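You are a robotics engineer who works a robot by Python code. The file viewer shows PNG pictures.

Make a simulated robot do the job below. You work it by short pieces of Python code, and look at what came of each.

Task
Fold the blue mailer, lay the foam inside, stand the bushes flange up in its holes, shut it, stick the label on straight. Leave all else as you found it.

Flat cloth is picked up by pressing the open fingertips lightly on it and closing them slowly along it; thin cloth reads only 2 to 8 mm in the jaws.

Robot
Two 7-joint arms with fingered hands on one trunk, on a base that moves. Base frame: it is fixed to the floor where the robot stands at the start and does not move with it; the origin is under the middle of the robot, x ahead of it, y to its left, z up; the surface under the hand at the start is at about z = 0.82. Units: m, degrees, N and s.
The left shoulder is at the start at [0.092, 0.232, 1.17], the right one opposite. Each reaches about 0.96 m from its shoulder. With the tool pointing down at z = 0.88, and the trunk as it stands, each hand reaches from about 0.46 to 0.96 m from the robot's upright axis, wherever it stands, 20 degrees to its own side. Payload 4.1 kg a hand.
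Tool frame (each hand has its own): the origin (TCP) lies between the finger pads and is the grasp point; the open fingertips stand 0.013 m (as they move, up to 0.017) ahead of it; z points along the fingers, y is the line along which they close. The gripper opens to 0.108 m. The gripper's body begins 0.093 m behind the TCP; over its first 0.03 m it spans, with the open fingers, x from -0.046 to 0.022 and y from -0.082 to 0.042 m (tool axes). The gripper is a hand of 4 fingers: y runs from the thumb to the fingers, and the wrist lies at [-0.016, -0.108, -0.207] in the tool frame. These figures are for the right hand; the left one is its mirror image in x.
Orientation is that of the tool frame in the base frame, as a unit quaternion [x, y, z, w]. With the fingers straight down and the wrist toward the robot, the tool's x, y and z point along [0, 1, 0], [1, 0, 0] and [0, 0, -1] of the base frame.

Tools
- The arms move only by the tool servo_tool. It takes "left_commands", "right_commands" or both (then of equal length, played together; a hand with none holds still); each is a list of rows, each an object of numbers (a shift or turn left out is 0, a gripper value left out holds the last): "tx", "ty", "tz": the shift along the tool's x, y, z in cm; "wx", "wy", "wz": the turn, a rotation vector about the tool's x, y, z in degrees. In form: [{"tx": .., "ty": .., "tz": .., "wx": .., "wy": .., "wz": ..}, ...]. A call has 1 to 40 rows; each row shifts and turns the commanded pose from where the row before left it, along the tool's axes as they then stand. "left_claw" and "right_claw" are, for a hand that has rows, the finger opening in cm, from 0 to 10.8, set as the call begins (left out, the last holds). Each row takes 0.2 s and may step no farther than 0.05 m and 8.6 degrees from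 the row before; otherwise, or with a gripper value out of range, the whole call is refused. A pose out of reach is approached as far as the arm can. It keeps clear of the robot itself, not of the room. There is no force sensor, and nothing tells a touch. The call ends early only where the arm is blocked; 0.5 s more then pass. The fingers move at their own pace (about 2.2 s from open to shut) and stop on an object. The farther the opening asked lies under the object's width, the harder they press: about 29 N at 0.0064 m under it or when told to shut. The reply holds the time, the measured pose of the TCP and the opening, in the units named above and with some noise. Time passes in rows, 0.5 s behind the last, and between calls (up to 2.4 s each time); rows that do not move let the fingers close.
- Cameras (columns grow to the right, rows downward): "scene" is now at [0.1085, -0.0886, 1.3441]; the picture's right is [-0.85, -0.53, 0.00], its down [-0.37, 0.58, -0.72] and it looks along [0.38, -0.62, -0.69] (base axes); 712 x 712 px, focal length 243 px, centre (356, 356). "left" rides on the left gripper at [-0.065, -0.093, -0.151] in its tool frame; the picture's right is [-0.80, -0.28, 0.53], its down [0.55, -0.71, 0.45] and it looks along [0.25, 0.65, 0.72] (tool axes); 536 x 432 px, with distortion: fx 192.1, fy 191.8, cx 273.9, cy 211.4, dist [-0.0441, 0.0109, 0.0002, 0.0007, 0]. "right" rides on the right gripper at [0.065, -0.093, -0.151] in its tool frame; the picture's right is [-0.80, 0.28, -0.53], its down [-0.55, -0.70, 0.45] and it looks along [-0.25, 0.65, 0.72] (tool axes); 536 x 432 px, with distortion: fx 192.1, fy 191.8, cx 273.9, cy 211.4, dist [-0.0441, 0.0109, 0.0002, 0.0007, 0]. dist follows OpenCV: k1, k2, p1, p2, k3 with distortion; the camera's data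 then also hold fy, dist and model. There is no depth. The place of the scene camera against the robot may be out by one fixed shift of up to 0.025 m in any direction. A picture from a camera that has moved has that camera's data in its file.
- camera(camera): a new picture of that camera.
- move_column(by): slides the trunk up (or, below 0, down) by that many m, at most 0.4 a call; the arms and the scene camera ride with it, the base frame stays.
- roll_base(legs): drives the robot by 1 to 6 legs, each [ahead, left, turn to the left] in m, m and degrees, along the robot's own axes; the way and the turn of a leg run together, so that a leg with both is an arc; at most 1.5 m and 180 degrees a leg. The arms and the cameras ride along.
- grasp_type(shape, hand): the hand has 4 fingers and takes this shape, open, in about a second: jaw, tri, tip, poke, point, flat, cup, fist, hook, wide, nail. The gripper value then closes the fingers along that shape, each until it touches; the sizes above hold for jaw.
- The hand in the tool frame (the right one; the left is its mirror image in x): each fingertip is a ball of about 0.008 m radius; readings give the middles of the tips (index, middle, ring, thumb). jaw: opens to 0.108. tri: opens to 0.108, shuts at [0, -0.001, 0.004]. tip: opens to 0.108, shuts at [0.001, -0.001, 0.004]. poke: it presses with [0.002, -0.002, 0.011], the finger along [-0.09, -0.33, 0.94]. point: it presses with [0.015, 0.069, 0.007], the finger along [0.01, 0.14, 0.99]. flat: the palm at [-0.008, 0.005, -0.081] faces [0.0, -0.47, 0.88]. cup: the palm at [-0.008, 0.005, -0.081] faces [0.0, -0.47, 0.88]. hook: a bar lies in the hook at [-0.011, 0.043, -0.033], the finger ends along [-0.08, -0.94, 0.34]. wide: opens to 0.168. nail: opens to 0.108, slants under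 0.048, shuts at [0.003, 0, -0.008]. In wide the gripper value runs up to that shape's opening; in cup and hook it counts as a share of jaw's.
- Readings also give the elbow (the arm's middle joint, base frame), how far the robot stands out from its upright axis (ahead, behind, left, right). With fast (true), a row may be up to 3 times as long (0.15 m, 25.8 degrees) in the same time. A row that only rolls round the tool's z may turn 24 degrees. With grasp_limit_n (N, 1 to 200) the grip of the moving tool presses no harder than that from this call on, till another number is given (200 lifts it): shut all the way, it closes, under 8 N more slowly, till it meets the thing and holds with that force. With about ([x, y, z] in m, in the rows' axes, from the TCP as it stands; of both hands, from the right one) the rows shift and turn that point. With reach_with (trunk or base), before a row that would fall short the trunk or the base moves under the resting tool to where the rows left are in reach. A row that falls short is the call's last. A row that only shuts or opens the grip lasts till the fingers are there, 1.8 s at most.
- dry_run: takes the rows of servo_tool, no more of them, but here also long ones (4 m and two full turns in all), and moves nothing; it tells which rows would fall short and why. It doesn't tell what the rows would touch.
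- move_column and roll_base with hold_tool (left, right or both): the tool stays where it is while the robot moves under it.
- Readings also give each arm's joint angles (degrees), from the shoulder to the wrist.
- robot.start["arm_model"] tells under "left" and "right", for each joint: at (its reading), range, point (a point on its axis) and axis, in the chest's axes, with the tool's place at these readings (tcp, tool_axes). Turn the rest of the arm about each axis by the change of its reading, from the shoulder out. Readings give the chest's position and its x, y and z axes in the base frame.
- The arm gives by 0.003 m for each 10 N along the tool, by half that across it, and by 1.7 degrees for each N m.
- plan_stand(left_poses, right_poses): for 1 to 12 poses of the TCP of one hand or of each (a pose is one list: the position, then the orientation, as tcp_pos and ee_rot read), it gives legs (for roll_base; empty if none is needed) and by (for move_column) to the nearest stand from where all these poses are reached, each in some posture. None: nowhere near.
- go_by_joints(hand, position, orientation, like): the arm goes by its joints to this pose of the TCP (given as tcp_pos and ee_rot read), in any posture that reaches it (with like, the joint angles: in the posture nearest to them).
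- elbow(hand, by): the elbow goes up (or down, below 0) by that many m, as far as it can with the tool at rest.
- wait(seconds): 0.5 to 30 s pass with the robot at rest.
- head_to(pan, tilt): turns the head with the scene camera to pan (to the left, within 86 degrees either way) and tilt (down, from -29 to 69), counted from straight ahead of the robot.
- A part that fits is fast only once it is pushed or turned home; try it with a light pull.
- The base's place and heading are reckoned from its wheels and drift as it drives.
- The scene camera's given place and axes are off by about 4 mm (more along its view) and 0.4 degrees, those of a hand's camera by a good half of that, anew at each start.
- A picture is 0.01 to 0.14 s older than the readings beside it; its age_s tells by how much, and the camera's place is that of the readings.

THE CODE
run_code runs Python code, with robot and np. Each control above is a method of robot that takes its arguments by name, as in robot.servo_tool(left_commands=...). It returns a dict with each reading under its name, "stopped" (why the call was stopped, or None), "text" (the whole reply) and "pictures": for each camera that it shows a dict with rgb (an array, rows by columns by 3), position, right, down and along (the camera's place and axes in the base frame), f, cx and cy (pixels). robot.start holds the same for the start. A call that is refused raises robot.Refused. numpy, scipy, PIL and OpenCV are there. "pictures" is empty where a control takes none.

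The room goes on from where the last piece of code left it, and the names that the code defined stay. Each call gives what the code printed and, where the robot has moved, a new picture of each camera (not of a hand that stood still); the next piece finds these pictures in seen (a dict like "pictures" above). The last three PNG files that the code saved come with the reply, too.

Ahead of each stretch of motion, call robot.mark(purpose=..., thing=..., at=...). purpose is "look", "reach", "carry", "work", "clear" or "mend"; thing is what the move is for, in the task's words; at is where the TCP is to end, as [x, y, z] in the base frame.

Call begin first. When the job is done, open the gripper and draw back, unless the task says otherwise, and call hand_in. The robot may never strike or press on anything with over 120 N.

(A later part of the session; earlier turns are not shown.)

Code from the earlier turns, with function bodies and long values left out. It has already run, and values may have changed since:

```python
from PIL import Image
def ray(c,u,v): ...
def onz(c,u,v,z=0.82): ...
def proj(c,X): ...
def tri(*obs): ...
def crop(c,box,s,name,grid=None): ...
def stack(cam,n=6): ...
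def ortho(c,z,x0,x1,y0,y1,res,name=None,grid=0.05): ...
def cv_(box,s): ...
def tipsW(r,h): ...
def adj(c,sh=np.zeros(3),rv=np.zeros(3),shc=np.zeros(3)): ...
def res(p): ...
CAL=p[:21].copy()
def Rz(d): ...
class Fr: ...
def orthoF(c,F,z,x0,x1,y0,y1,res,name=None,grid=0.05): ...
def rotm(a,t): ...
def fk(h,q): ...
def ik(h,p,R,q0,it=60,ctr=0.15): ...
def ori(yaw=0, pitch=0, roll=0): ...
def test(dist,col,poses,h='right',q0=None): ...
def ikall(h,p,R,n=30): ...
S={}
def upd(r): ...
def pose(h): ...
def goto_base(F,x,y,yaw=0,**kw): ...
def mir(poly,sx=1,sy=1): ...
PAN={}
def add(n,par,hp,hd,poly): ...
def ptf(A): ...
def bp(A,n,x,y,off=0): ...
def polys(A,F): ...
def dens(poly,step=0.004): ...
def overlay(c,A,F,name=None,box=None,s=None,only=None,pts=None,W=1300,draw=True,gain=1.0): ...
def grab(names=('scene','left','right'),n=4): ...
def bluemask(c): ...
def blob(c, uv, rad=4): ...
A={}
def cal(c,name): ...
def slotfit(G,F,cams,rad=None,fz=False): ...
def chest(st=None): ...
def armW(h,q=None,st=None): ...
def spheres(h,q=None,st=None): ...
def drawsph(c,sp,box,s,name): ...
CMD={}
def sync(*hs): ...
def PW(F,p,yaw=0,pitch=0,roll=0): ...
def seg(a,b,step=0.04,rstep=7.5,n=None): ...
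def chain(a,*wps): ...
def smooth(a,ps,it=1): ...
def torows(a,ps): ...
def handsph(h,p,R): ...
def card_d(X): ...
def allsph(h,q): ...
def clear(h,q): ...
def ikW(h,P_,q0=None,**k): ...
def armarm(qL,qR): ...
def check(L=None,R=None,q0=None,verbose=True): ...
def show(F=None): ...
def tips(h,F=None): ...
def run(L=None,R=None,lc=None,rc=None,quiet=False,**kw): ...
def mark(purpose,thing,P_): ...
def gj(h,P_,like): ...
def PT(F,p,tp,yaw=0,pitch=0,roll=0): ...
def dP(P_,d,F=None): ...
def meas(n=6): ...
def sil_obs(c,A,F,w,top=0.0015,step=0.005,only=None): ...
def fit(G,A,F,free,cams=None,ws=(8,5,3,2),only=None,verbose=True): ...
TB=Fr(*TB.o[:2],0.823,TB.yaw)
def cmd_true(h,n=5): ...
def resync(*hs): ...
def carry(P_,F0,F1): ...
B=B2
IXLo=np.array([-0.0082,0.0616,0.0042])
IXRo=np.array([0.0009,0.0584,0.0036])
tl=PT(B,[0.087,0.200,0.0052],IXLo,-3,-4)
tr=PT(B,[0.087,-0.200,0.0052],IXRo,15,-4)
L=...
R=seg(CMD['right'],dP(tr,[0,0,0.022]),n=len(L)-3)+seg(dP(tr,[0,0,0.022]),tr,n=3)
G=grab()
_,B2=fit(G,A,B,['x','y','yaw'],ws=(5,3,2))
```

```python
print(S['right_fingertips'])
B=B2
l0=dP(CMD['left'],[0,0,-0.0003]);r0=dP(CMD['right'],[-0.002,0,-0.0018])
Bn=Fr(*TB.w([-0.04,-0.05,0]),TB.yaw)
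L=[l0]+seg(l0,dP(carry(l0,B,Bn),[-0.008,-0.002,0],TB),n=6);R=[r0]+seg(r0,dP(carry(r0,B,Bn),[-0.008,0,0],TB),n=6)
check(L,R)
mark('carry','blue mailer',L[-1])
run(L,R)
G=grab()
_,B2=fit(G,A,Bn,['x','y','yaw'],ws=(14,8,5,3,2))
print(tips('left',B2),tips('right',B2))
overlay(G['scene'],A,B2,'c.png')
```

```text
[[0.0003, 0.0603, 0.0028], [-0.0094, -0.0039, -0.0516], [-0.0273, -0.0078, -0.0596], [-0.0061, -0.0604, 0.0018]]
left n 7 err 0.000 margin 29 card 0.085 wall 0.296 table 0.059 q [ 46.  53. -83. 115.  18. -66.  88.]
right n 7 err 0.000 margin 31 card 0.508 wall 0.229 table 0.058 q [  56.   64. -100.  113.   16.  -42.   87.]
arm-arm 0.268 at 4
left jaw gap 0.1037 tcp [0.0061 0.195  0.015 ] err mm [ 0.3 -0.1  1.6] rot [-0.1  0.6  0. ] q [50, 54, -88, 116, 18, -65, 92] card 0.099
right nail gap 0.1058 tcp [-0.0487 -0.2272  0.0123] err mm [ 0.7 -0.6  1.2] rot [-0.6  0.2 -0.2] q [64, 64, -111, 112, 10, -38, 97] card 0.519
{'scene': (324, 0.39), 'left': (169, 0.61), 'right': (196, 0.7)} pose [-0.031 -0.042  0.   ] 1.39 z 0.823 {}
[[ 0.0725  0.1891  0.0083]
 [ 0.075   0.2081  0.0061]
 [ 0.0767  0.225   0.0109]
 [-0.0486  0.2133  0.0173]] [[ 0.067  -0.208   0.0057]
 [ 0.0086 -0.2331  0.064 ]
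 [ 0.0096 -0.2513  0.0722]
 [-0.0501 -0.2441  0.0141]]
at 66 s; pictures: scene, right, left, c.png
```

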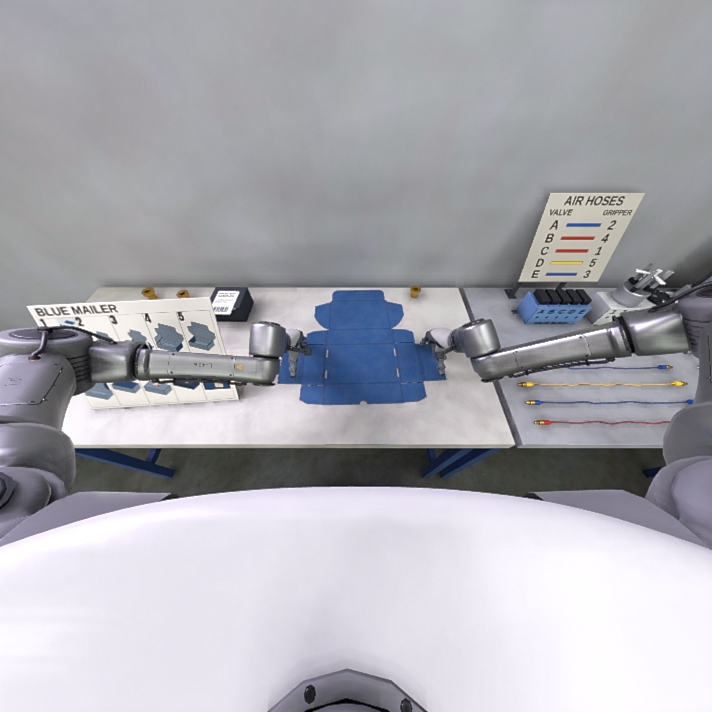

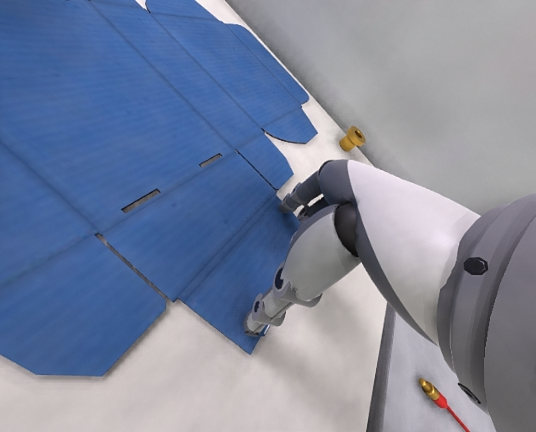

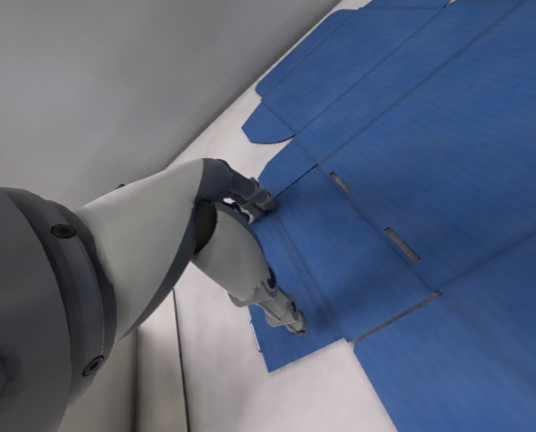

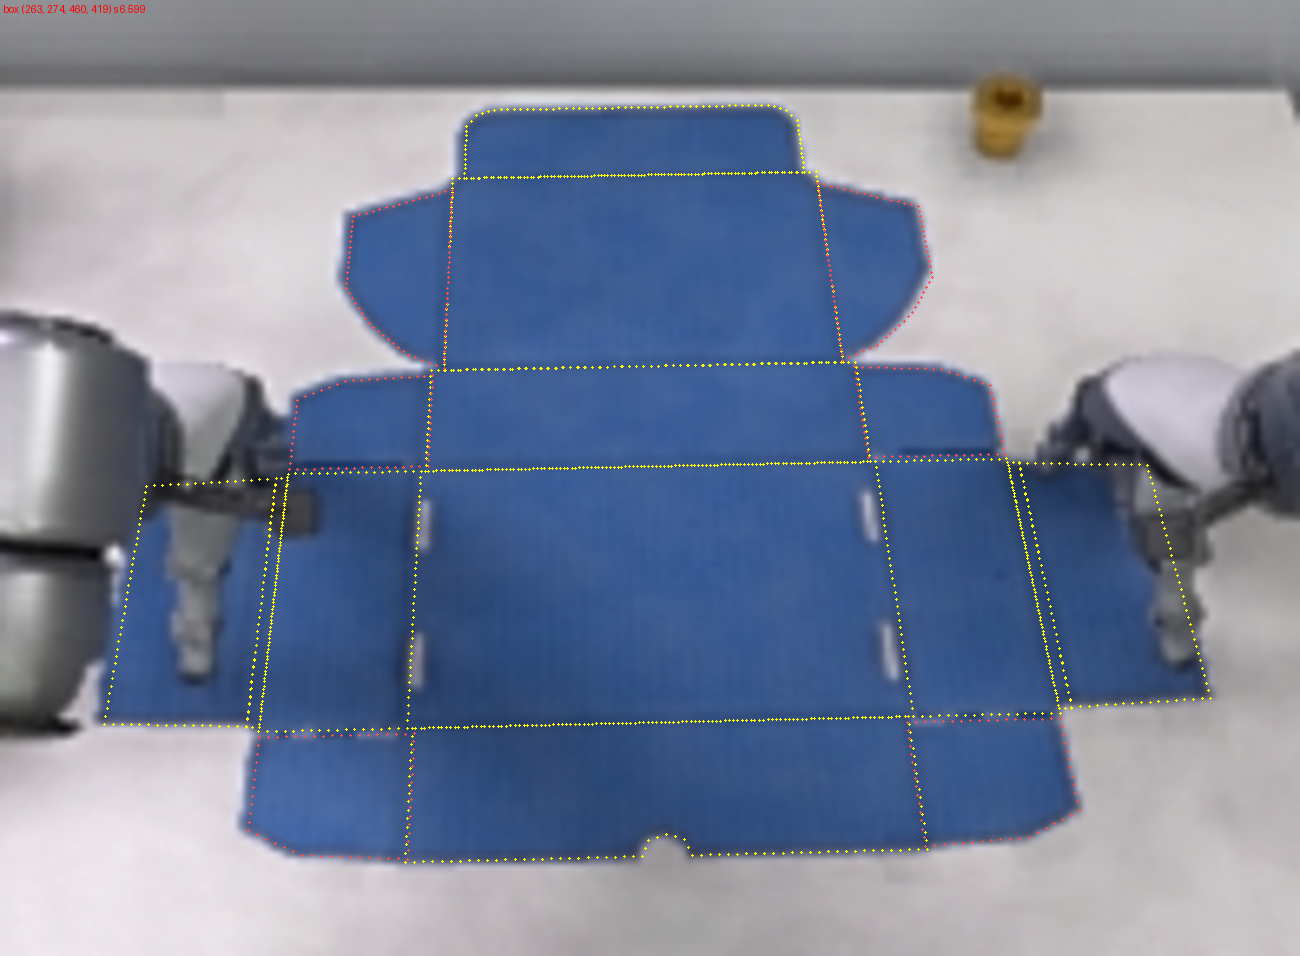

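```python
for n,p in PAN.items():
    p['poly'][:,:2]*=1.01
    if p['hp'] is not None:p['hp'][:2]*=1.01
Z0=0.8215
TB=Fr(*TB.o[:2],Z0,TB.yaw);B=Fr(*B2.o[:2],Z0,B2.yaw)
CAL[2]+=0.004
l1=dP(CMD['left'],[0.006,0.014,0]);l2=dP(CMD['left'],[-0.003,0.014,-0.0005]);r1=dP(CMD['right'],[-0.009,0,0])
mark('carry','blue mailer',dP(l2,[-0.215,0,0],TB))
run([l1,l1,l2],[CMD['right'],CMD['right'],r1])
print(tips('left'),tips('right'))
r=upd(robot.roll_base(legs=[[-0.208,0,0]]));print(r['stopped'],S['robot x, y, heading'])
resync();show()
G=grab()
Bn=Fr(*TB.w([-0.245,-0.042,0]),TB.yaw)
_,B2=fit(G,A,Bn,['x','y','yaw'],ws=(14,8,5,3,2))
print(tips('left',B2),tips('right',B2))
overlay(G['scene'],A,B2,'c.png')
```

```text
left jaw gap 0.1038 tcp [0.0096 0.2162 0.0165] err mm [0.  0.  2.1] rot [-0.   0.4  0. ] q [48, 55, -87, 116, 18, -64, 91] card 0.087
right nail gap 0.1012 tcp [-0.0015 -0.225   0.0142] err mm [ 1.1 -2.   1.6] rot [-0.6  0.  -0.2] q [63, 64, -110, 113, 9, -39, 98] card 0.521
[[ 0.0691  0.2032  0.0097]
 [ 0.0716  0.2221  0.0075]
 [ 0.0733  0.2391  0.0122]
 [-0.052   0.2274  0.0189]] [[ 0.0563 -0.2105  0.0079]
 [-0.0001 -0.2344  0.0659]
 [ 0.0009 -0.2526  0.0742]
 [-0.0587 -0.2455  0.016 ]]
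None [-0.3398, -0.4211, -14.6]
left jaw gap 0.105 tcp [-0.199   0.2207  0.0156] err mm [ 0.6 -1.6  0.1] rot [0. 0. 0.] q [48, 55, -87, 116, 18, -63, 91] card 0.113
right nail gap 0.1005 tcp [-0.2101 -0.2172  0.017 ] err mm [-2.7 -0.   0.4] rot [0. 0. 0.] q [63, 65, -110, 113, 9, -39, 98] card 0.546
{'scene': (329, 0.42), 'left': (172, 0.87), 'right': (213, 0.35)} pose [-0.2539 -0.0416  0.    ] 0.76 z 0.8215 {}
[[ 0.083   0.2022  0.0082]
 [ 0.0823  0.2221  0.0072]
 [ 0.0848  0.239   0.0112]
 [-0.0403  0.2253  0.0179]] [[ 0.062  -0.2093  0.0089]
 [ 0.0164 -0.2324  0.0687]
 [ 0.0176 -0.2507  0.0768]
 [-0.0416 -0.2442  0.0183]]
at 77 s; pictures: scene, right, left, c.png
```

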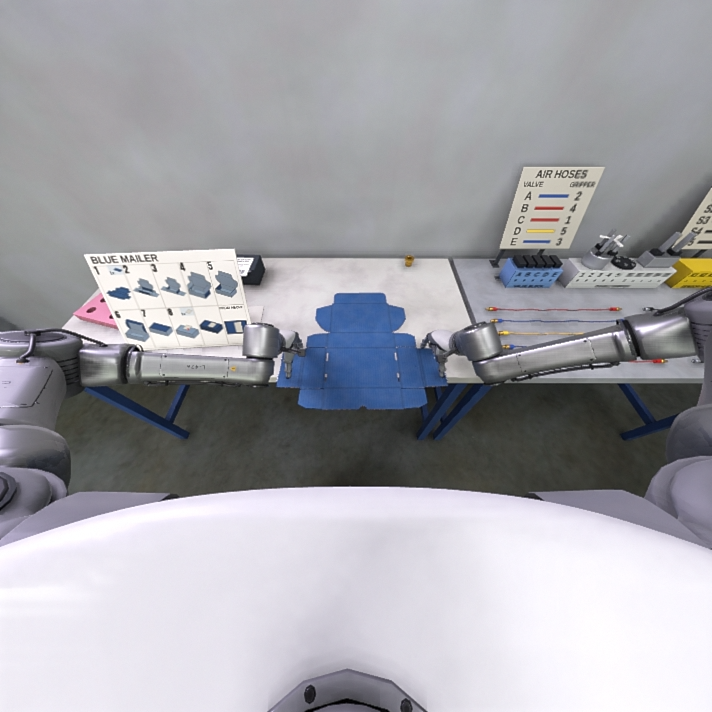

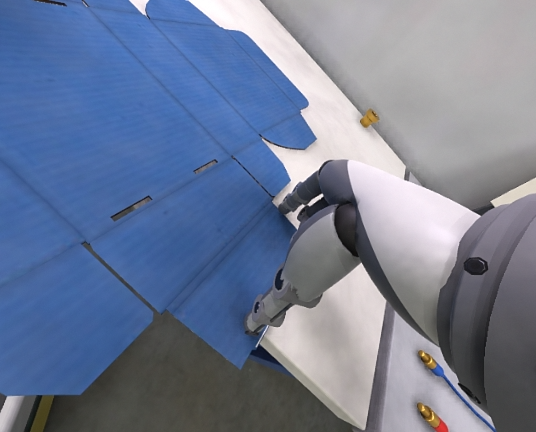

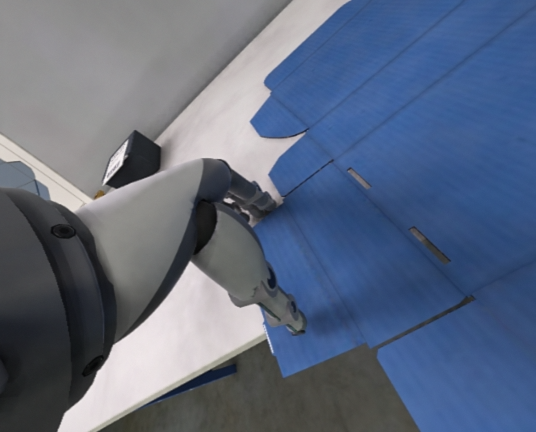

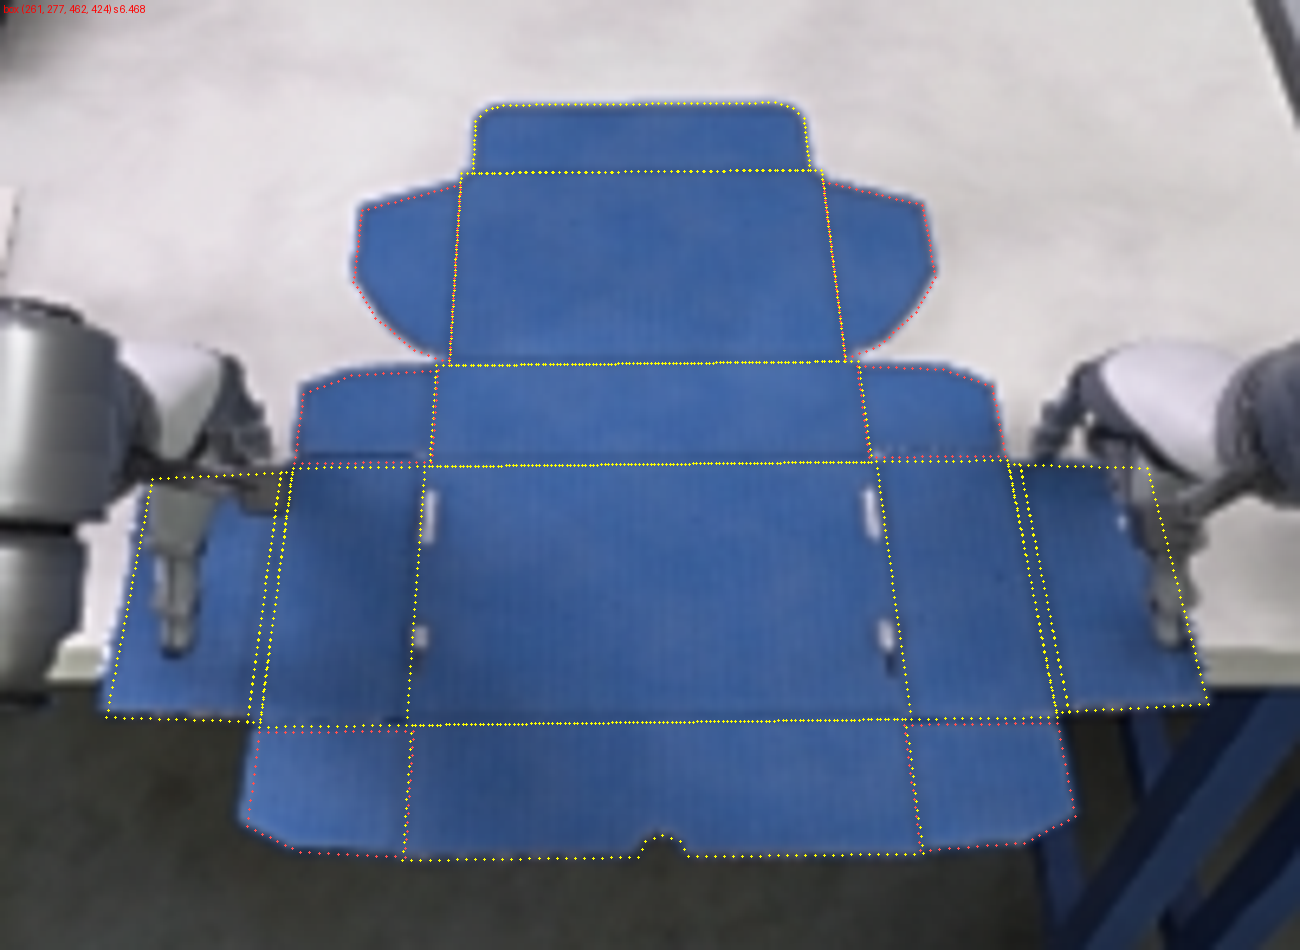

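```python
_,B=fit(G,A,B2,['x','y','yaw'],['left','right'],ws=(3,2))
for k in G: fit(G,A,B,['x','y','yaw','z'],[k],ws=(4,2))
print(S['right_fingertips'],S['left_fingertips'])
a_=orthoF(G['left'],B,0.0,-0.12,0.14,0.05,0.4,0.0005,None,0.02);b_=orthoF(G['right'],B,0.0,-0.12,0.14,-0.42,-0.07,0.0005,None,0.02)
im=Image.new('RGB',(a_.width+b_.width,a_.height));im.paste(a_,(0,0));im.paste(b_,(a_.width,0));im.save('a.png')
overlay(G['right'],A,B,'b.png',box=(220,150,360,350),pts=tipsW(S,'right'),gain=1.3,W=1000)
orthoF(G['scene'],B,0.0,-0.2,0.65,-0.55,1.1,0.0011,'c.png',0.05)
```

```text
{'left': (174, 0.8), 'right': (207, 0.4)} pose [-0.2539 -0.042   0.    ] 0.77 z 0.8215 {}
{'scene': (338, 0.27)} pose [-0.2531 -0.039  -0.0001] 0.36 z 0.8214 {}
{'left': (175, 0.6)} pose [-0.2546 -0.0425 -0.0015] 0.56 z 0.82 {}
{'right': (210, 0.34)} pose [-0.2543 -0.0413  0.0006] 0.86 z 0.8221 {}
[[0.0011, 0.049, 0.0056], [-0.0094, -0.0039, -0.0516], [-0.0273, -0.0078, -0.0596], [-0.0061, -0.0604, 0.0018]] [[-0.0092, 0.0626, 0.003], [0.0106, 0.0608, 0.0042], [0.0276, 0.062, 0.0002], [0.0066, -0.0622, 0.002]]
at 77 s; pictures: a.png, b.png, c.png
```

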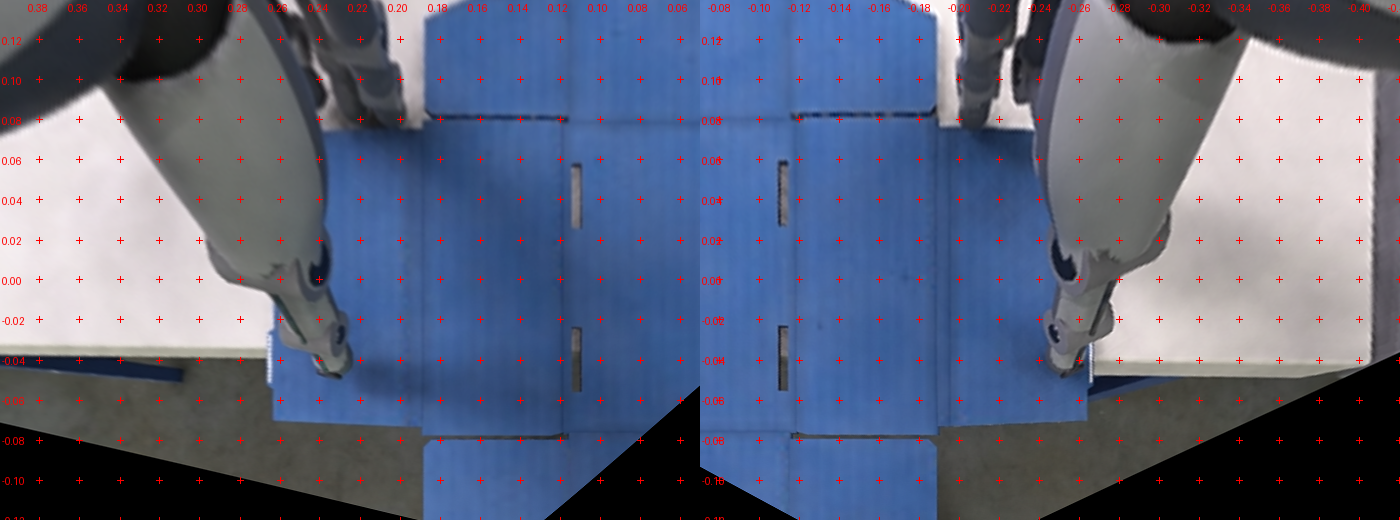

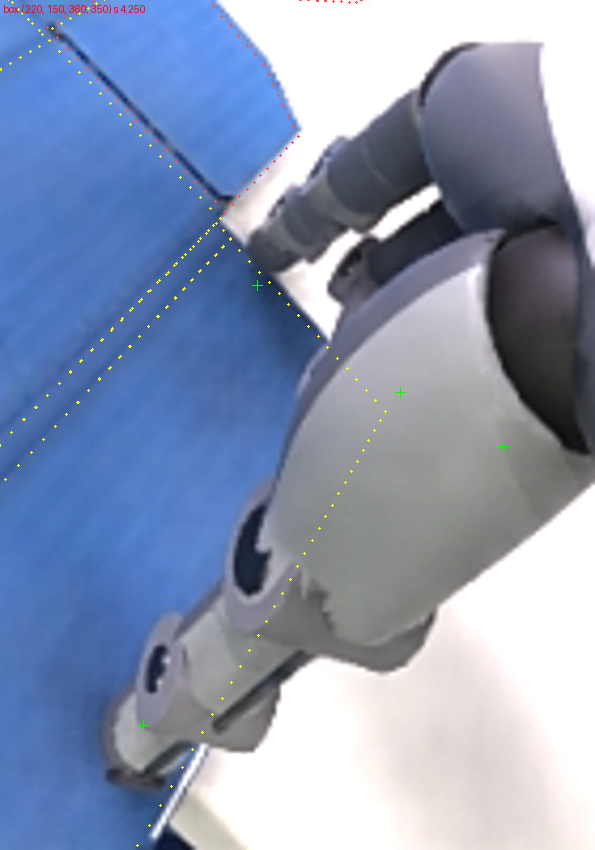

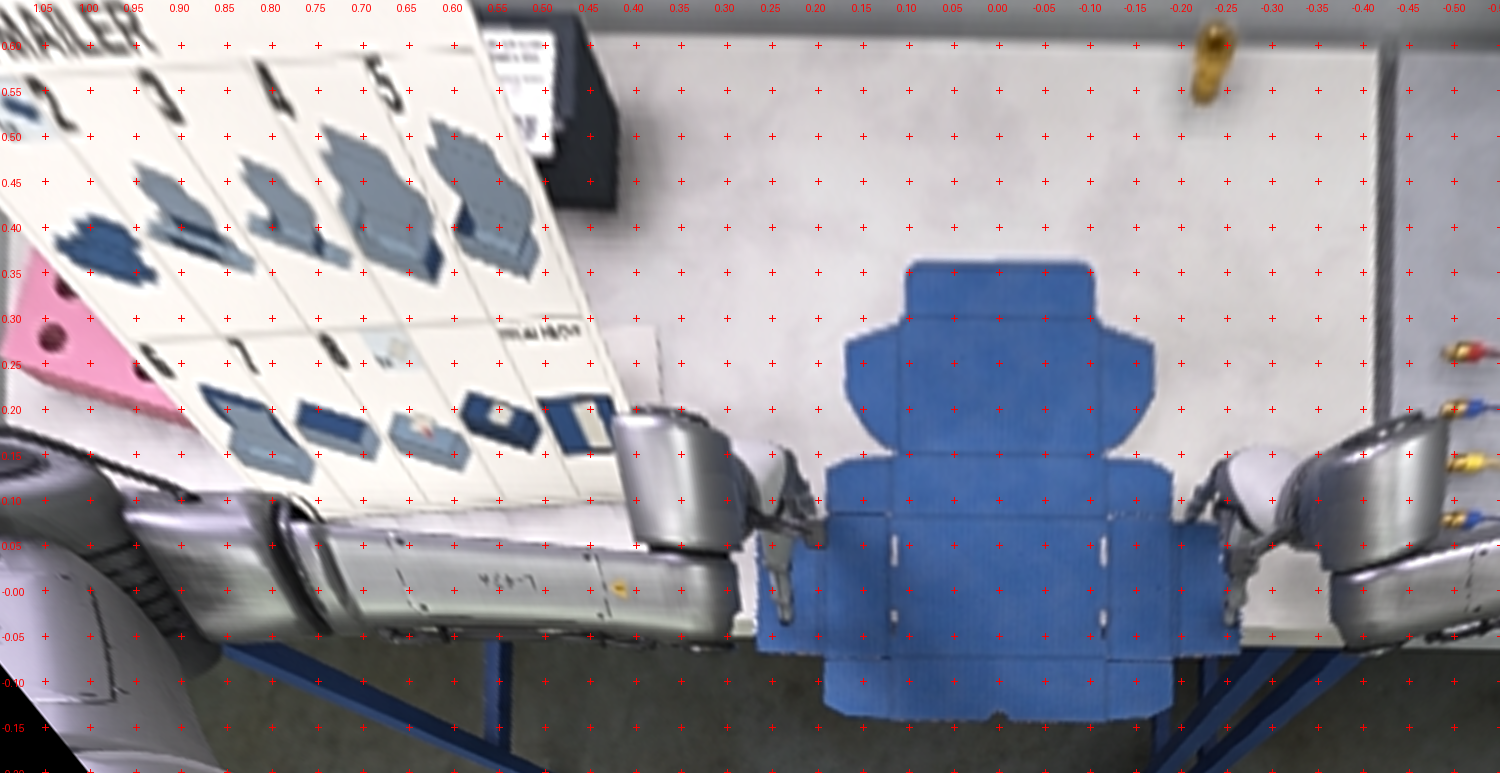

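```python
TB=Fr(*TB.w([-0.0035,0.0,0])[:2],Z0,TB.yaw)
FT0=np.array([-0.008,0.113,-0.021])
def arcK(th,rad,y,off=0.010):
    t=np.radians(th);return np.array([0.0763+rad*np.cos(t)+off*np.sin(t),y,0.002+rad*np.sin(t)-off*np.cos(t)])
for yaw in(60,75,90):
    R=chain(CMD['right'],dP(CMD['right'],[0,0,0.04]),PT(B,[0.2,-0.22,0.02],FT0,yaw,5),PT(B,[0.2,-0.1,0.02],FT0,yaw,5))
    print(yaw);q=check(None,R)
    print(robot.dry_run(right_commands=torows(CMD['right'],R))['text'][:200])
R2=[PT(B,arcK(t,0.125,-0.09),FT0,90,5) for t in range(15,125,10)];check(None,R2,q)
THLc=np.array([0.0,-0.0125,0.003])
L=chain(CMD['left'],dP(CMD['left'],[0,0,0.02]),PT(B,[-0.062,0.03,0.02],THLc,-20,22));check(L)
```

```text
60
right n 11 err 0.000 margin 26 card 0.487 wall 0.413 table 0.042 q [  67.   49. -114.   71.    8.   18.   70.]
arm-arm 0.284 at 0
every row is in reach
right fingertips at the last pose, as now bent (base frame): [[0.311, -0.755, 0.813], [0.27, -0.812, 0.861], [0.279, -0.827, 0.87], [0.232, -0.847, 0.803]]
75
right n 13 err 0.000 margin 23 card 0.494 wall 0.394 table 0.042 q [  66.   41. -115.   47.    1.   43.   68.]
arm-arm 0.284 at 0
every row is in reach
right fingertips at the last pose, as now bent (base frame): [[0.32, -0.764, 0.813], [0.295, -0.83, 0.861], [0.308, -0.842, 0.87], [0.267, -0.874, 0.803]]
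90
right n 15 err 0.286 margin 1 card 0.463 wall 0.358 table 0.054 q [  64.   22. -146.    8.   41.   77.   57.]
arm-arm 0.284 at 0
right hand would fall short: row 11, 12 (row 11: the arm is stretched; short by 0.009 m and 3.0 degrees; the last pose is in reach with the trunk moved by -0.05 m; with reach_with the robot looks for 
right n 11 err 1.657 margin 1 card 0.311 wall 0.356 table -0.199 q [ 43.  58. -57.  80. -65.  60. 100.]
arm-arm 0.127 at 2
left n 7 err 0.000 margin 23 card 0.116 wall 0.518 table 0.073 q [ 36.  35. -90. 115. -26. -72.  92.]
arm-arm 0.167 at 6
at 81 s; pictures: scene
```

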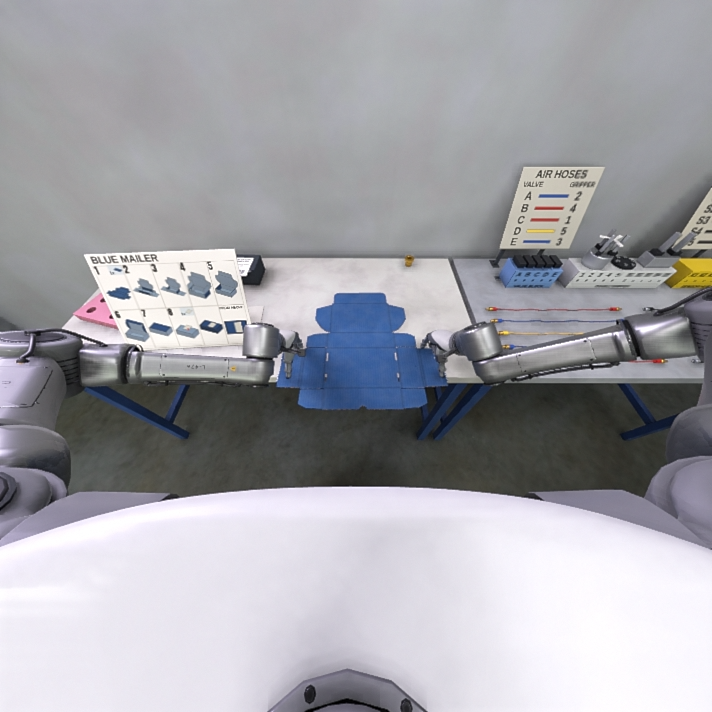

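```python
lev=PT(B,[-0.062,0.035,0.018],THLc,-30,20)
L=smooth(CMD['left'],chain(CMD['left'],dP(CMD['left'],[0.003,0,0.022]),(dP(lev,[0,0,0.012]),0.025),lev))
rp=PT(B,[0.215,-0.20,0.035],FT0,78,3)
R=smooth(CMD['right'],chain(CMD['right'],dP(CMD['right'],[0.003,0,0.025]),rp))
check(L,R)
mark('reach','blue mailer lid',rp)
run(L,R,lc=0.8)
r=upd(robot.grasp_type(shape='flat',hand='right'));show()
print(S['right_fingertips'],S['left_fingertips']);print(tips('right'),tips('left'))
```

```text
left n 11 err 0.000 margin 23 card 0.119 wall 0.518 table 0.078 q [ 35.  39. -87. 116. -22. -59.  84.]
right n 10 err 0.000 margin 12 card 0.548 wall 0.374 table 0.060 q [  63.   34. -135.   15.   20.   70.   62.]
arm-arm 0.280 at 0
left jaw gap 0.008 tcp [-0.0522  0.03    0.025 ] err mm [ 0.5  0.4 -0.1] rot [ 0.3 -0.1 -0. ] q [40, 40, -93, 116, -23, -60, 91] card 0.316
right nail gap 0.1034 tcp [ 0.1838 -0.3088  0.0086] err mm [-0.2 -1.2  0.5] rot [ 0.3 -0.1 -0.1] q [64, 37, -130, 20, 16, 67, 62] card 0.596
left jaw gap 0.0086 tcp [-0.0524  0.0296  0.0243] err mm [ 0.3 -0.1 -0.8] rot [ 0.4 -0.2 -0. ] q [40, 40, -93, 116, -23, -61, 91] card 0.314
right flat gap 0.1037 tcp [ 0.1855 -0.3088  0.0042] err mm [ 1.6 -1.2 -3.9] rot [-0.1 -0.   0. ] q [64, 36, -131, 19, 16, 68, 61] card 0.596
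[[0.0115, 0.1016, -0.0243], [-0.0122, 0.1072, -0.0151], [-0.0357, 0.1008, -0.0205], [0.012, 0.0464, -0.0233]] [[-0.0091, 0.0124, 0.0048], [0.01, 0.0123, 0.0045], [0.0274, 0.0121, -0.0005], [-0.0001, -0.0115, 0.0037]]
[[ 0.1951 -0.2084  0.0339]
 [ 0.2195 -0.2074  0.025 ]
 [ 0.2411 -0.2188  0.03  ]
 [ 0.1831 -0.2622  0.0299]] [[-0.0455  0.0151  0.024 ]
 [-0.0361  0.0317  0.0241]
 [-0.029   0.0477  0.0287]
 [-0.0608  0.0343  0.017 ]]
at 85 s; pictures: scene, right, left
```

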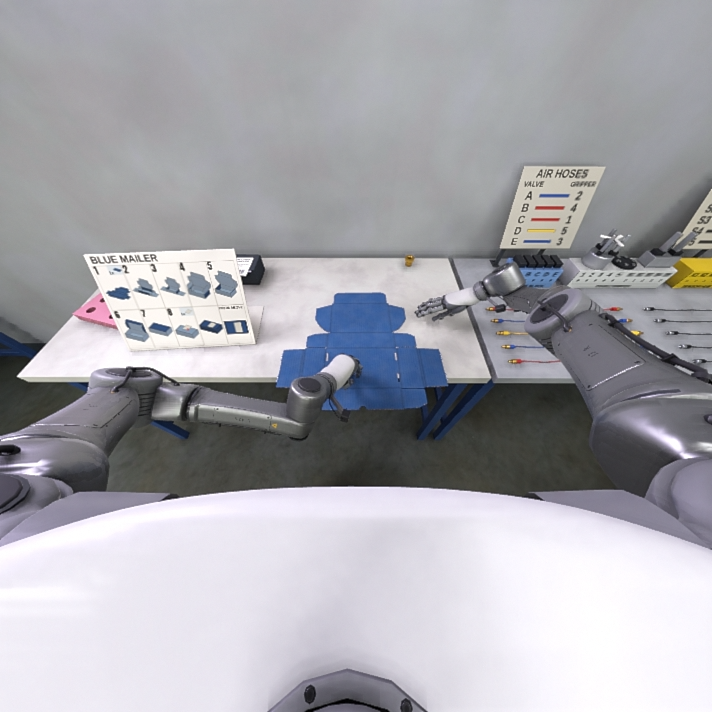

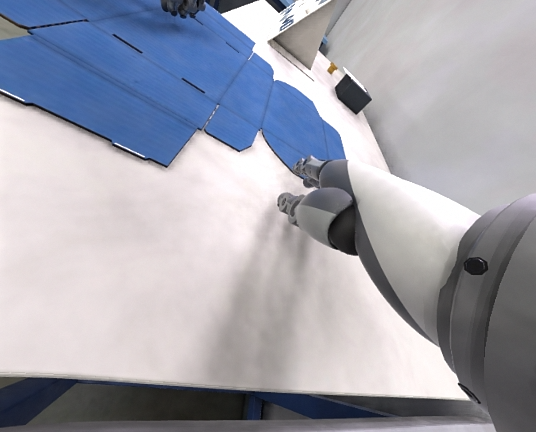

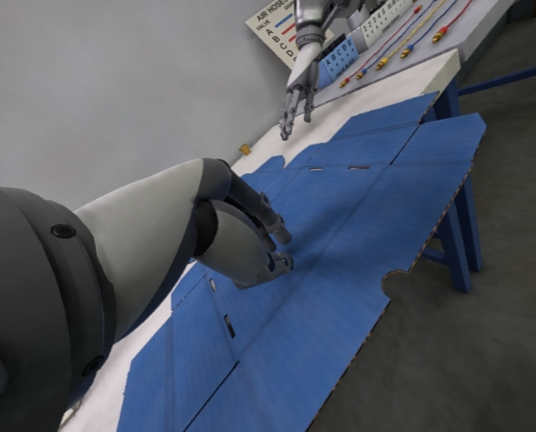

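```python
resync('right');print(B.l(CMD['right'][0]))
THLc=np.array([0.0,-0.0115,0.0037])
MID=np.array([-0.0122,0.1072,-0.0151]);IXF=np.array([0.0115,0.1016,-0.0243])
L=chain(CMD['left'],(PT(B,[-0.062,0.035,0.011],THLc,-30,20),0.008),(PT(B,[-0.062,0.035,0.0035],THLc,-30,20),0.002))
R=seg(CMD['right'],PT(B,[0.218,-0.19,0.012],MID,76,5),n=len(L))
mark('work','blue mailer lid',L[-1])
run(L,R)
G=grab()
Image.fromarray(G['right']['rgb']).crop((0,0,400,260)).resize((1400,910),Image.BICUBIC).save('a.png')
overlay(G['left'],A,B,'b.png',gain=1.4)
```

```text
[ 0.1807 -0.3074  0.008 ]
left jaw gap 0.0071 tcp [-0.0534  0.0283  0.011 ] err mm [ 0.4 -1.9  0.1] rot [-0.1  0.1 -0. ] q [40, 39, -94, 114, -25, -60, 92] card 0.314
right flat gap 0.0001 tcp [ 0.1829 -0.2912 -0.0149] err mm [ 2.2 -1.8 -2.5] rot [-0.1 -0.   0.2] q [62, 34, -129, 18, 18, 65, 61] card 0.583
at 86 s; pictures: scene, right, left, a.png, b.png
```

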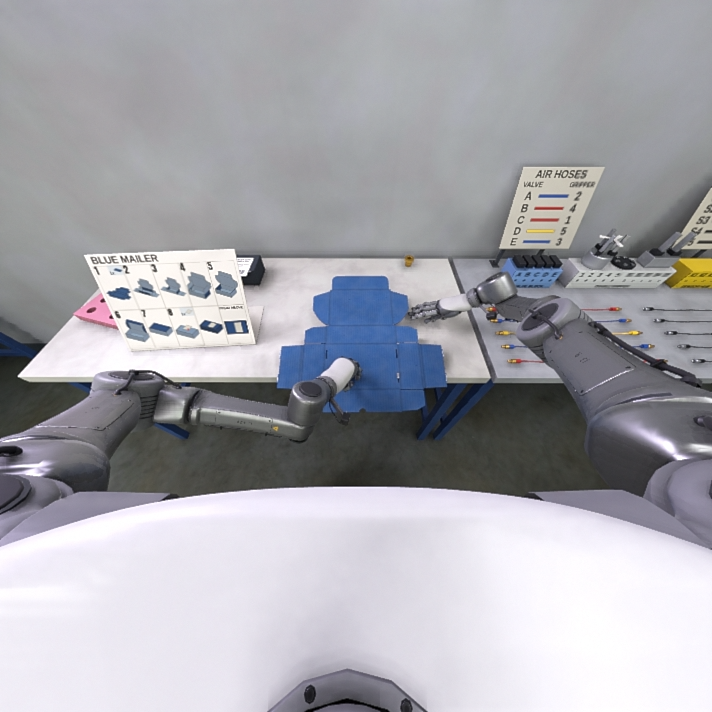

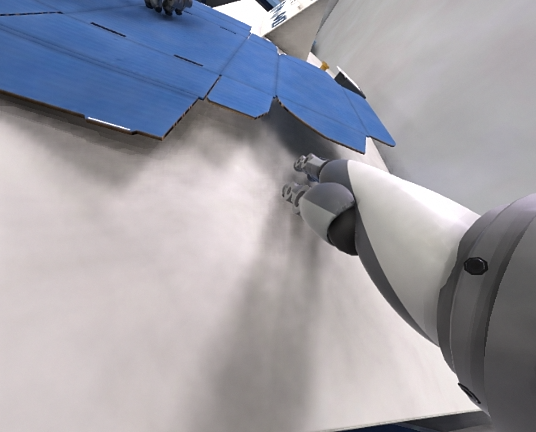

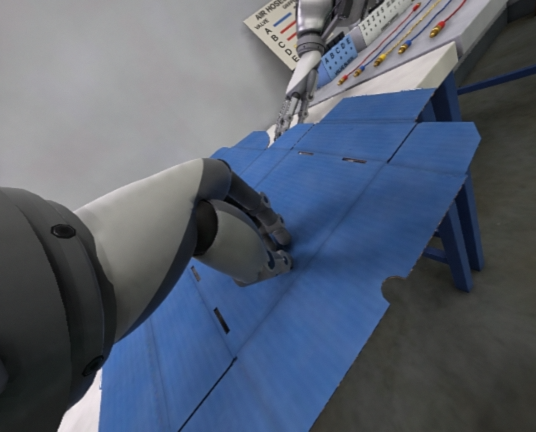

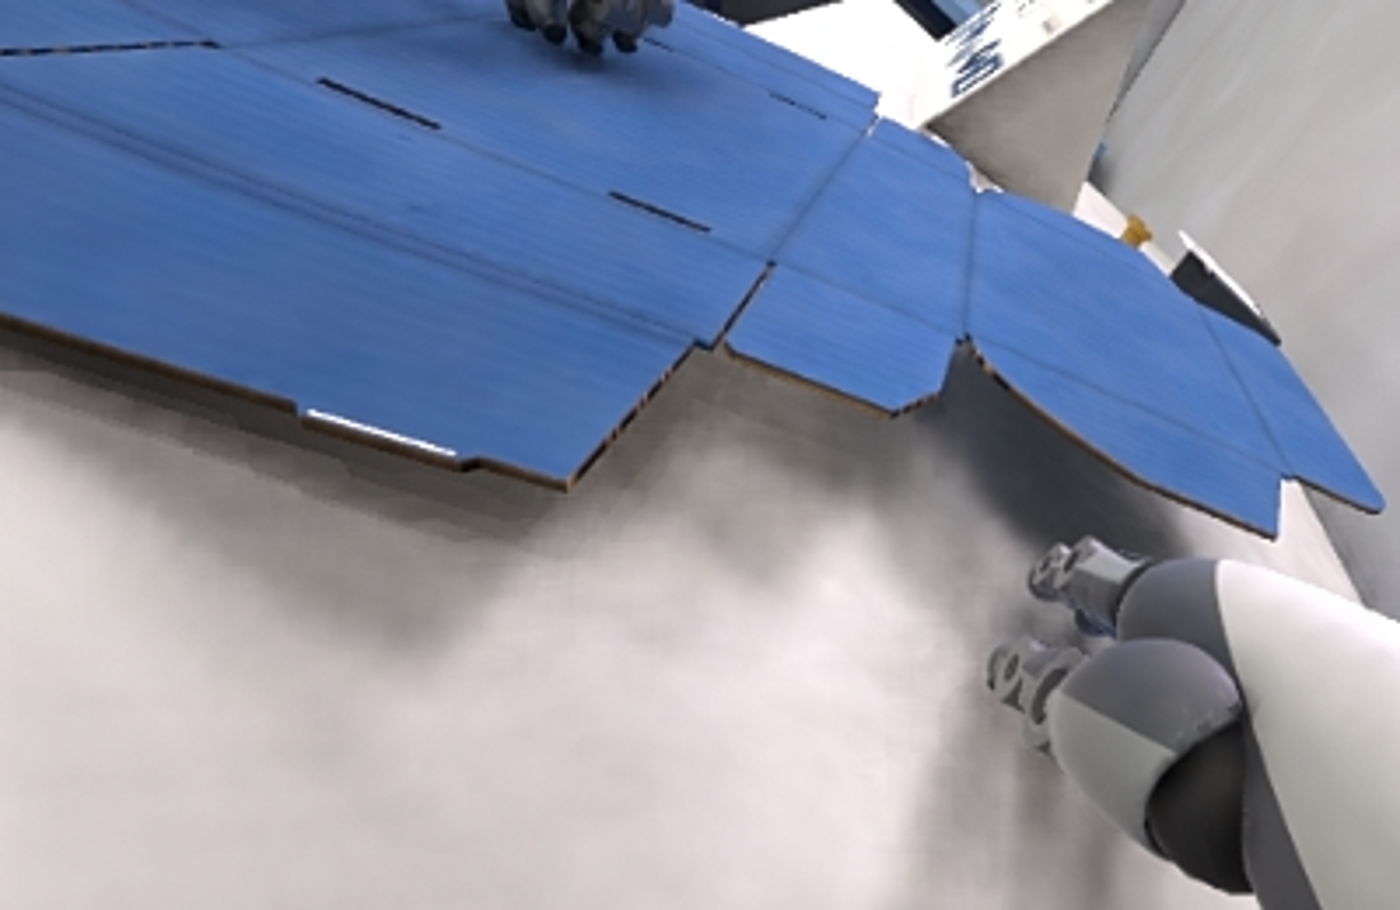

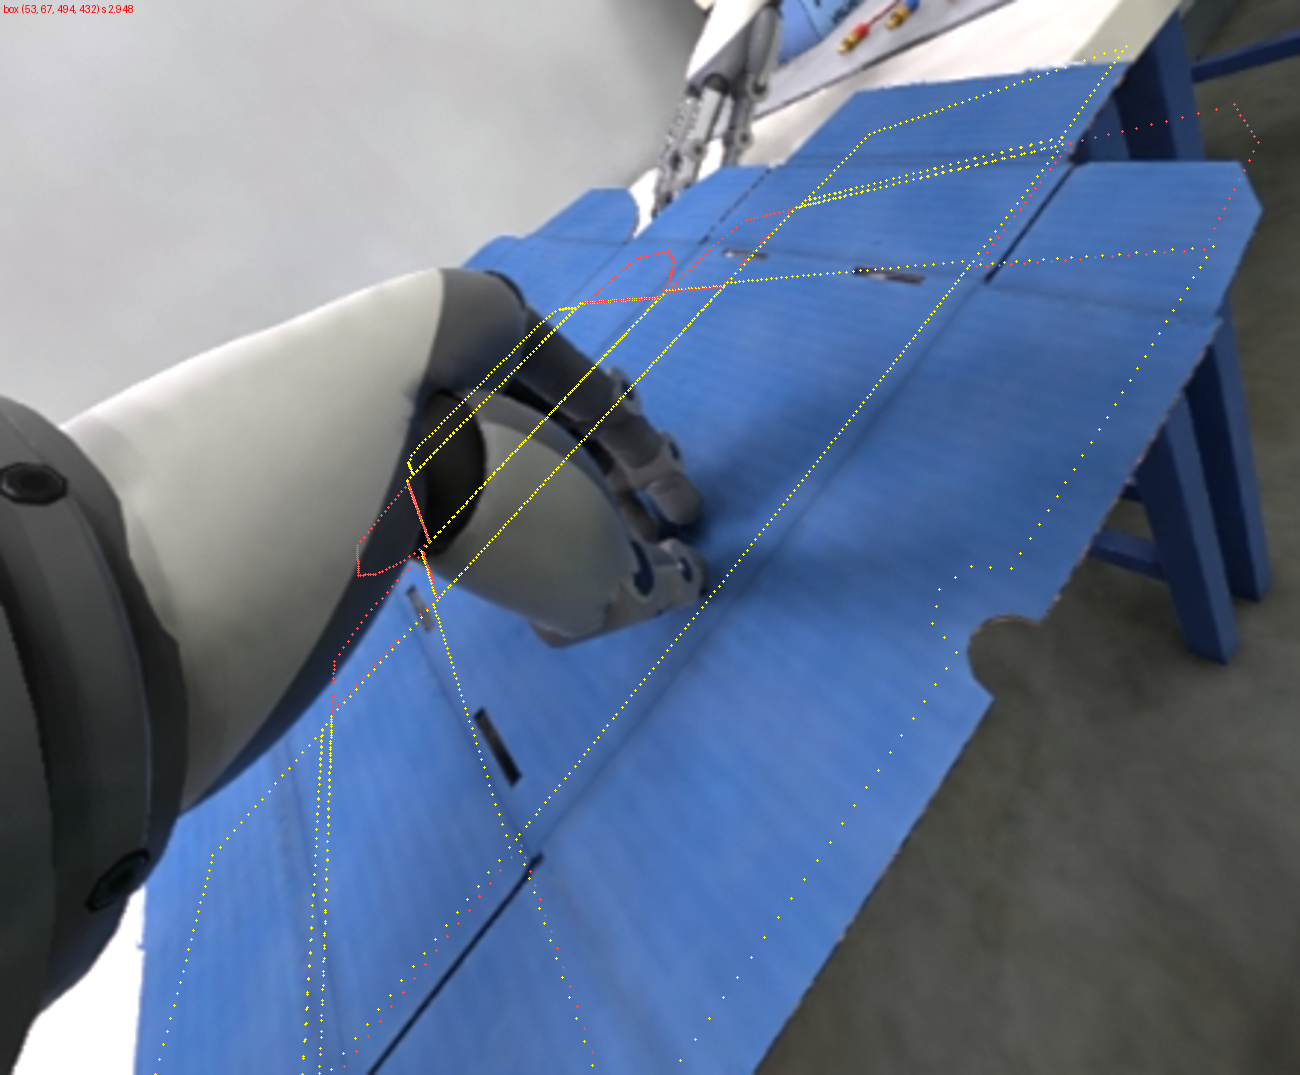

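```python
EDGE=-0.037
def ptf(A):
    T={}
    for n,p in PAN.items():
        if p['par'] is None:
            Ri=rotm(np.array([0,-1.,0]),np.radians(A.get('tilt',0)));hp=np.array([EDGE,0,0]);T[n]=(Ri,hp-Ri@hp);continue
        a=A.get(n,0)
        if n[0] in 'si' and 'roll'+n[1] in A: a=A['roll'+n[1]]/2
        Rp,tp=T[p['par']];Ri=rotm(p['hd'],np.radians(a));T[n]=(Rp@Ri,tp+Rp@(p['hp']-Ri@p['hp']))
    return T
A1,B2=fit(G,{'tilt':13},B,['x','y','yaw','tilt','K','lid'],ws=(14,8,5,3,2))
overlay(G['right'],A1,B2,'a.png',pts=tipsW(S,'right'));overlay(G['scene'],A1,B2,'b.png',pts=tipsW(S,'right'))
print(S['right_fingertips'],tips('right'),bp(A1,'dR',0.21,-0.168),bp(A1,'dR',0.265,-0.168),bp(A1,'eKR',0.127,-0.189))
```

```text
{'scene': (342, 0.34), 'left': (164, 0.44), 'right': (228, 0.2)} pose [-0.2497 -0.0422  0.    ] 0.73 z 0.8215 {'tilt': 14.1, 'K': -0.3, 'lid': -1.4}
[[0.0127, 0.1042, -0.0261], [-0.012, 0.1138, -0.021], [-0.035, 0.1056, -0.0258], [0.0139, 0.0526, -0.0305]] [[ 0.1954 -0.1897  0.0203]
 [ 0.2218 -0.186   0.0161]
 [ 0.242  -0.2     0.0202]
 [ 0.1815 -0.2396  0.0201]] [ 0.2027 -0.168   0.0595] [ 0.2564 -0.168   0.0713] [ 0.1218 -0.189   0.0411]
at 86 s; pictures: a.png, b.png
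```

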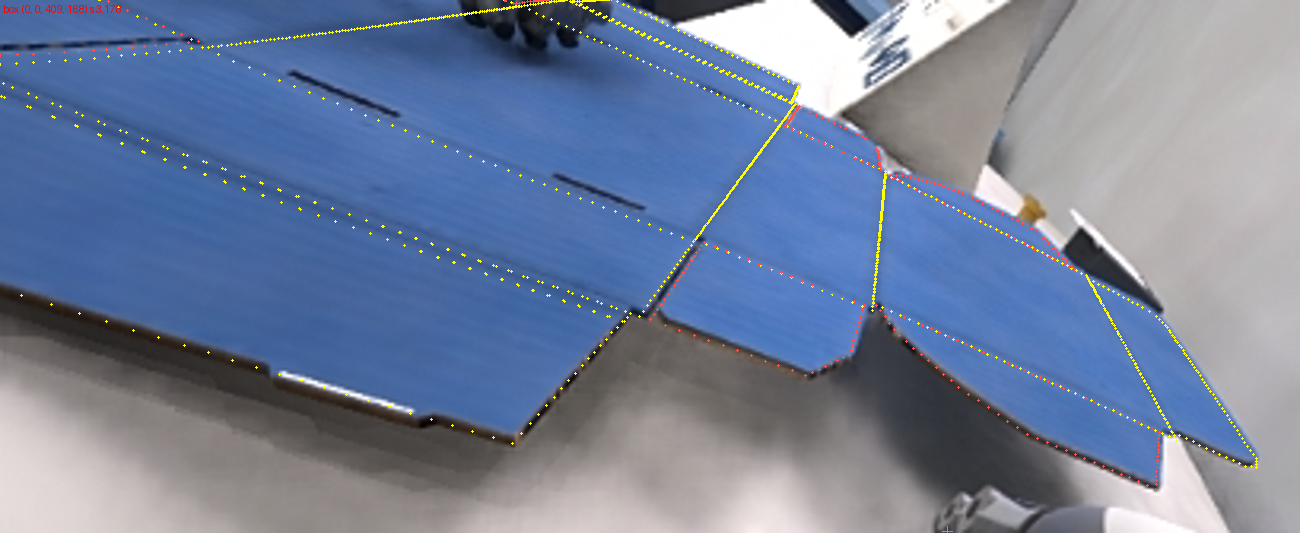

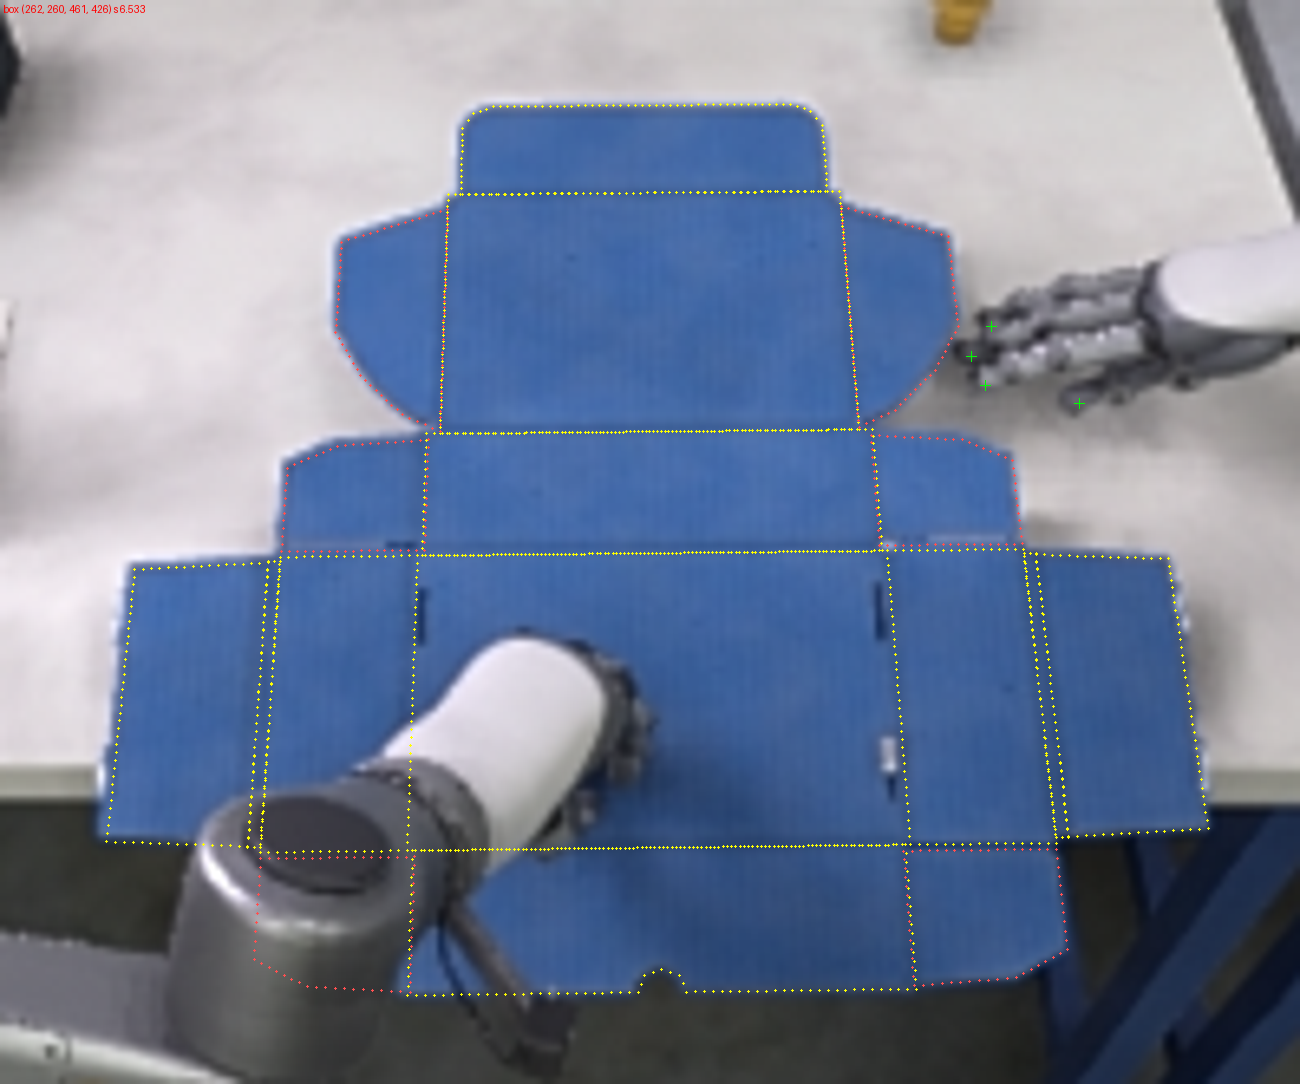

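```python
B=B2
MID=np.array([-0.012,0.1138,-0.021]);IXF=np.array([0.0127,0.1042,-0.0261])
r1=PT(B,[0.197,-0.097,0.024],IXF,76,5)
R=seg(CMD['right'],r1,step=0.025)
mark('reach','blue mailer lid',r1);check(None,R);run(None,R)
hold=PT(B,[0.0,0.03,0.0065],THLc,-18,33)
L=smooth(CMD['left'],chain(CMD['left'],(dP(CMD['left'],[0.008,0,0.014]),0.008),(dP(hold,[0,0,0.018]),0.02)))+seg(dP(hold,[0,0,0.018]),hold,n=4)
check(L);mark('work','blue mailer floor',hold);run(L)
G=grab()
A1,B2=fit(G,{'tilt':0,'K':20},B,['x','y','yaw','tilt','K','lid','dR'],ws=(14,8,5,3,2))
overlay(G['right'],A1,B2,'a.png',pts=tipsW(S,'right'));overlay(G['scene'],A1,B2,'b.png',pts=tipsW(S,'right'))
```

```text
right n 4 err 0.000 margin 26 card 0.491 wall 0.373 table 0.042 q [  65.   36. -114.   36.    0.   50.   69.]
arm-arm 0.248 at 3
left jaw gap 0.008 tcp [-0.0532  0.0311  0.0102] err mm [ 1.1  0.8 -0.7] rot [0.1 0.  0.1] q [39, 39, -94, 114, -25, -59, 92] card 0.313
right flat gap 0.0001 tcp [ 0.1857 -0.198  -0.0123] err mm [ 0.9  0.6 -1.2] rot [-0.1 -0.   0.1] q [68, 36, -122, 39, 10, 48, 65] card 0.491
left n 10 err 0.000 margin 29 card 0.304 wall 0.578 table 0.017 q [ 29.  31. -80. 102. -42. -60.  95.]
arm-arm 0.214 at 6
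left jaw gap 0.0099 tcp [0.006  0.0274 0.0204] err mm [-1.2 -0.3  4.5] rot [-0.1 -0.1 -0.1] q [35, 33, -88, 103, -40, -64, 102] card 0.299
right flat gap 0.0001 tcp [ 0.1845 -0.1988 -0.0109] err mm [-0.2 -0.2  0.2] rot [ 0.  -0.1  0.1] q [68, 36, -122, 39, 10, 48, 65] card 0.491
{'scene': (346, 0.34), 'left': (168, 0.71), 'right': (218, 0.47)} pose [-0.2569 -0.0341  0.    ] 6.34 z 0.8215 {'tilt': 6.5, 'K': 10.1, 'lid': 3.9, 'dR': 20.6}
at 91 s; pictures: scene, right, left, a.png, b.png
```

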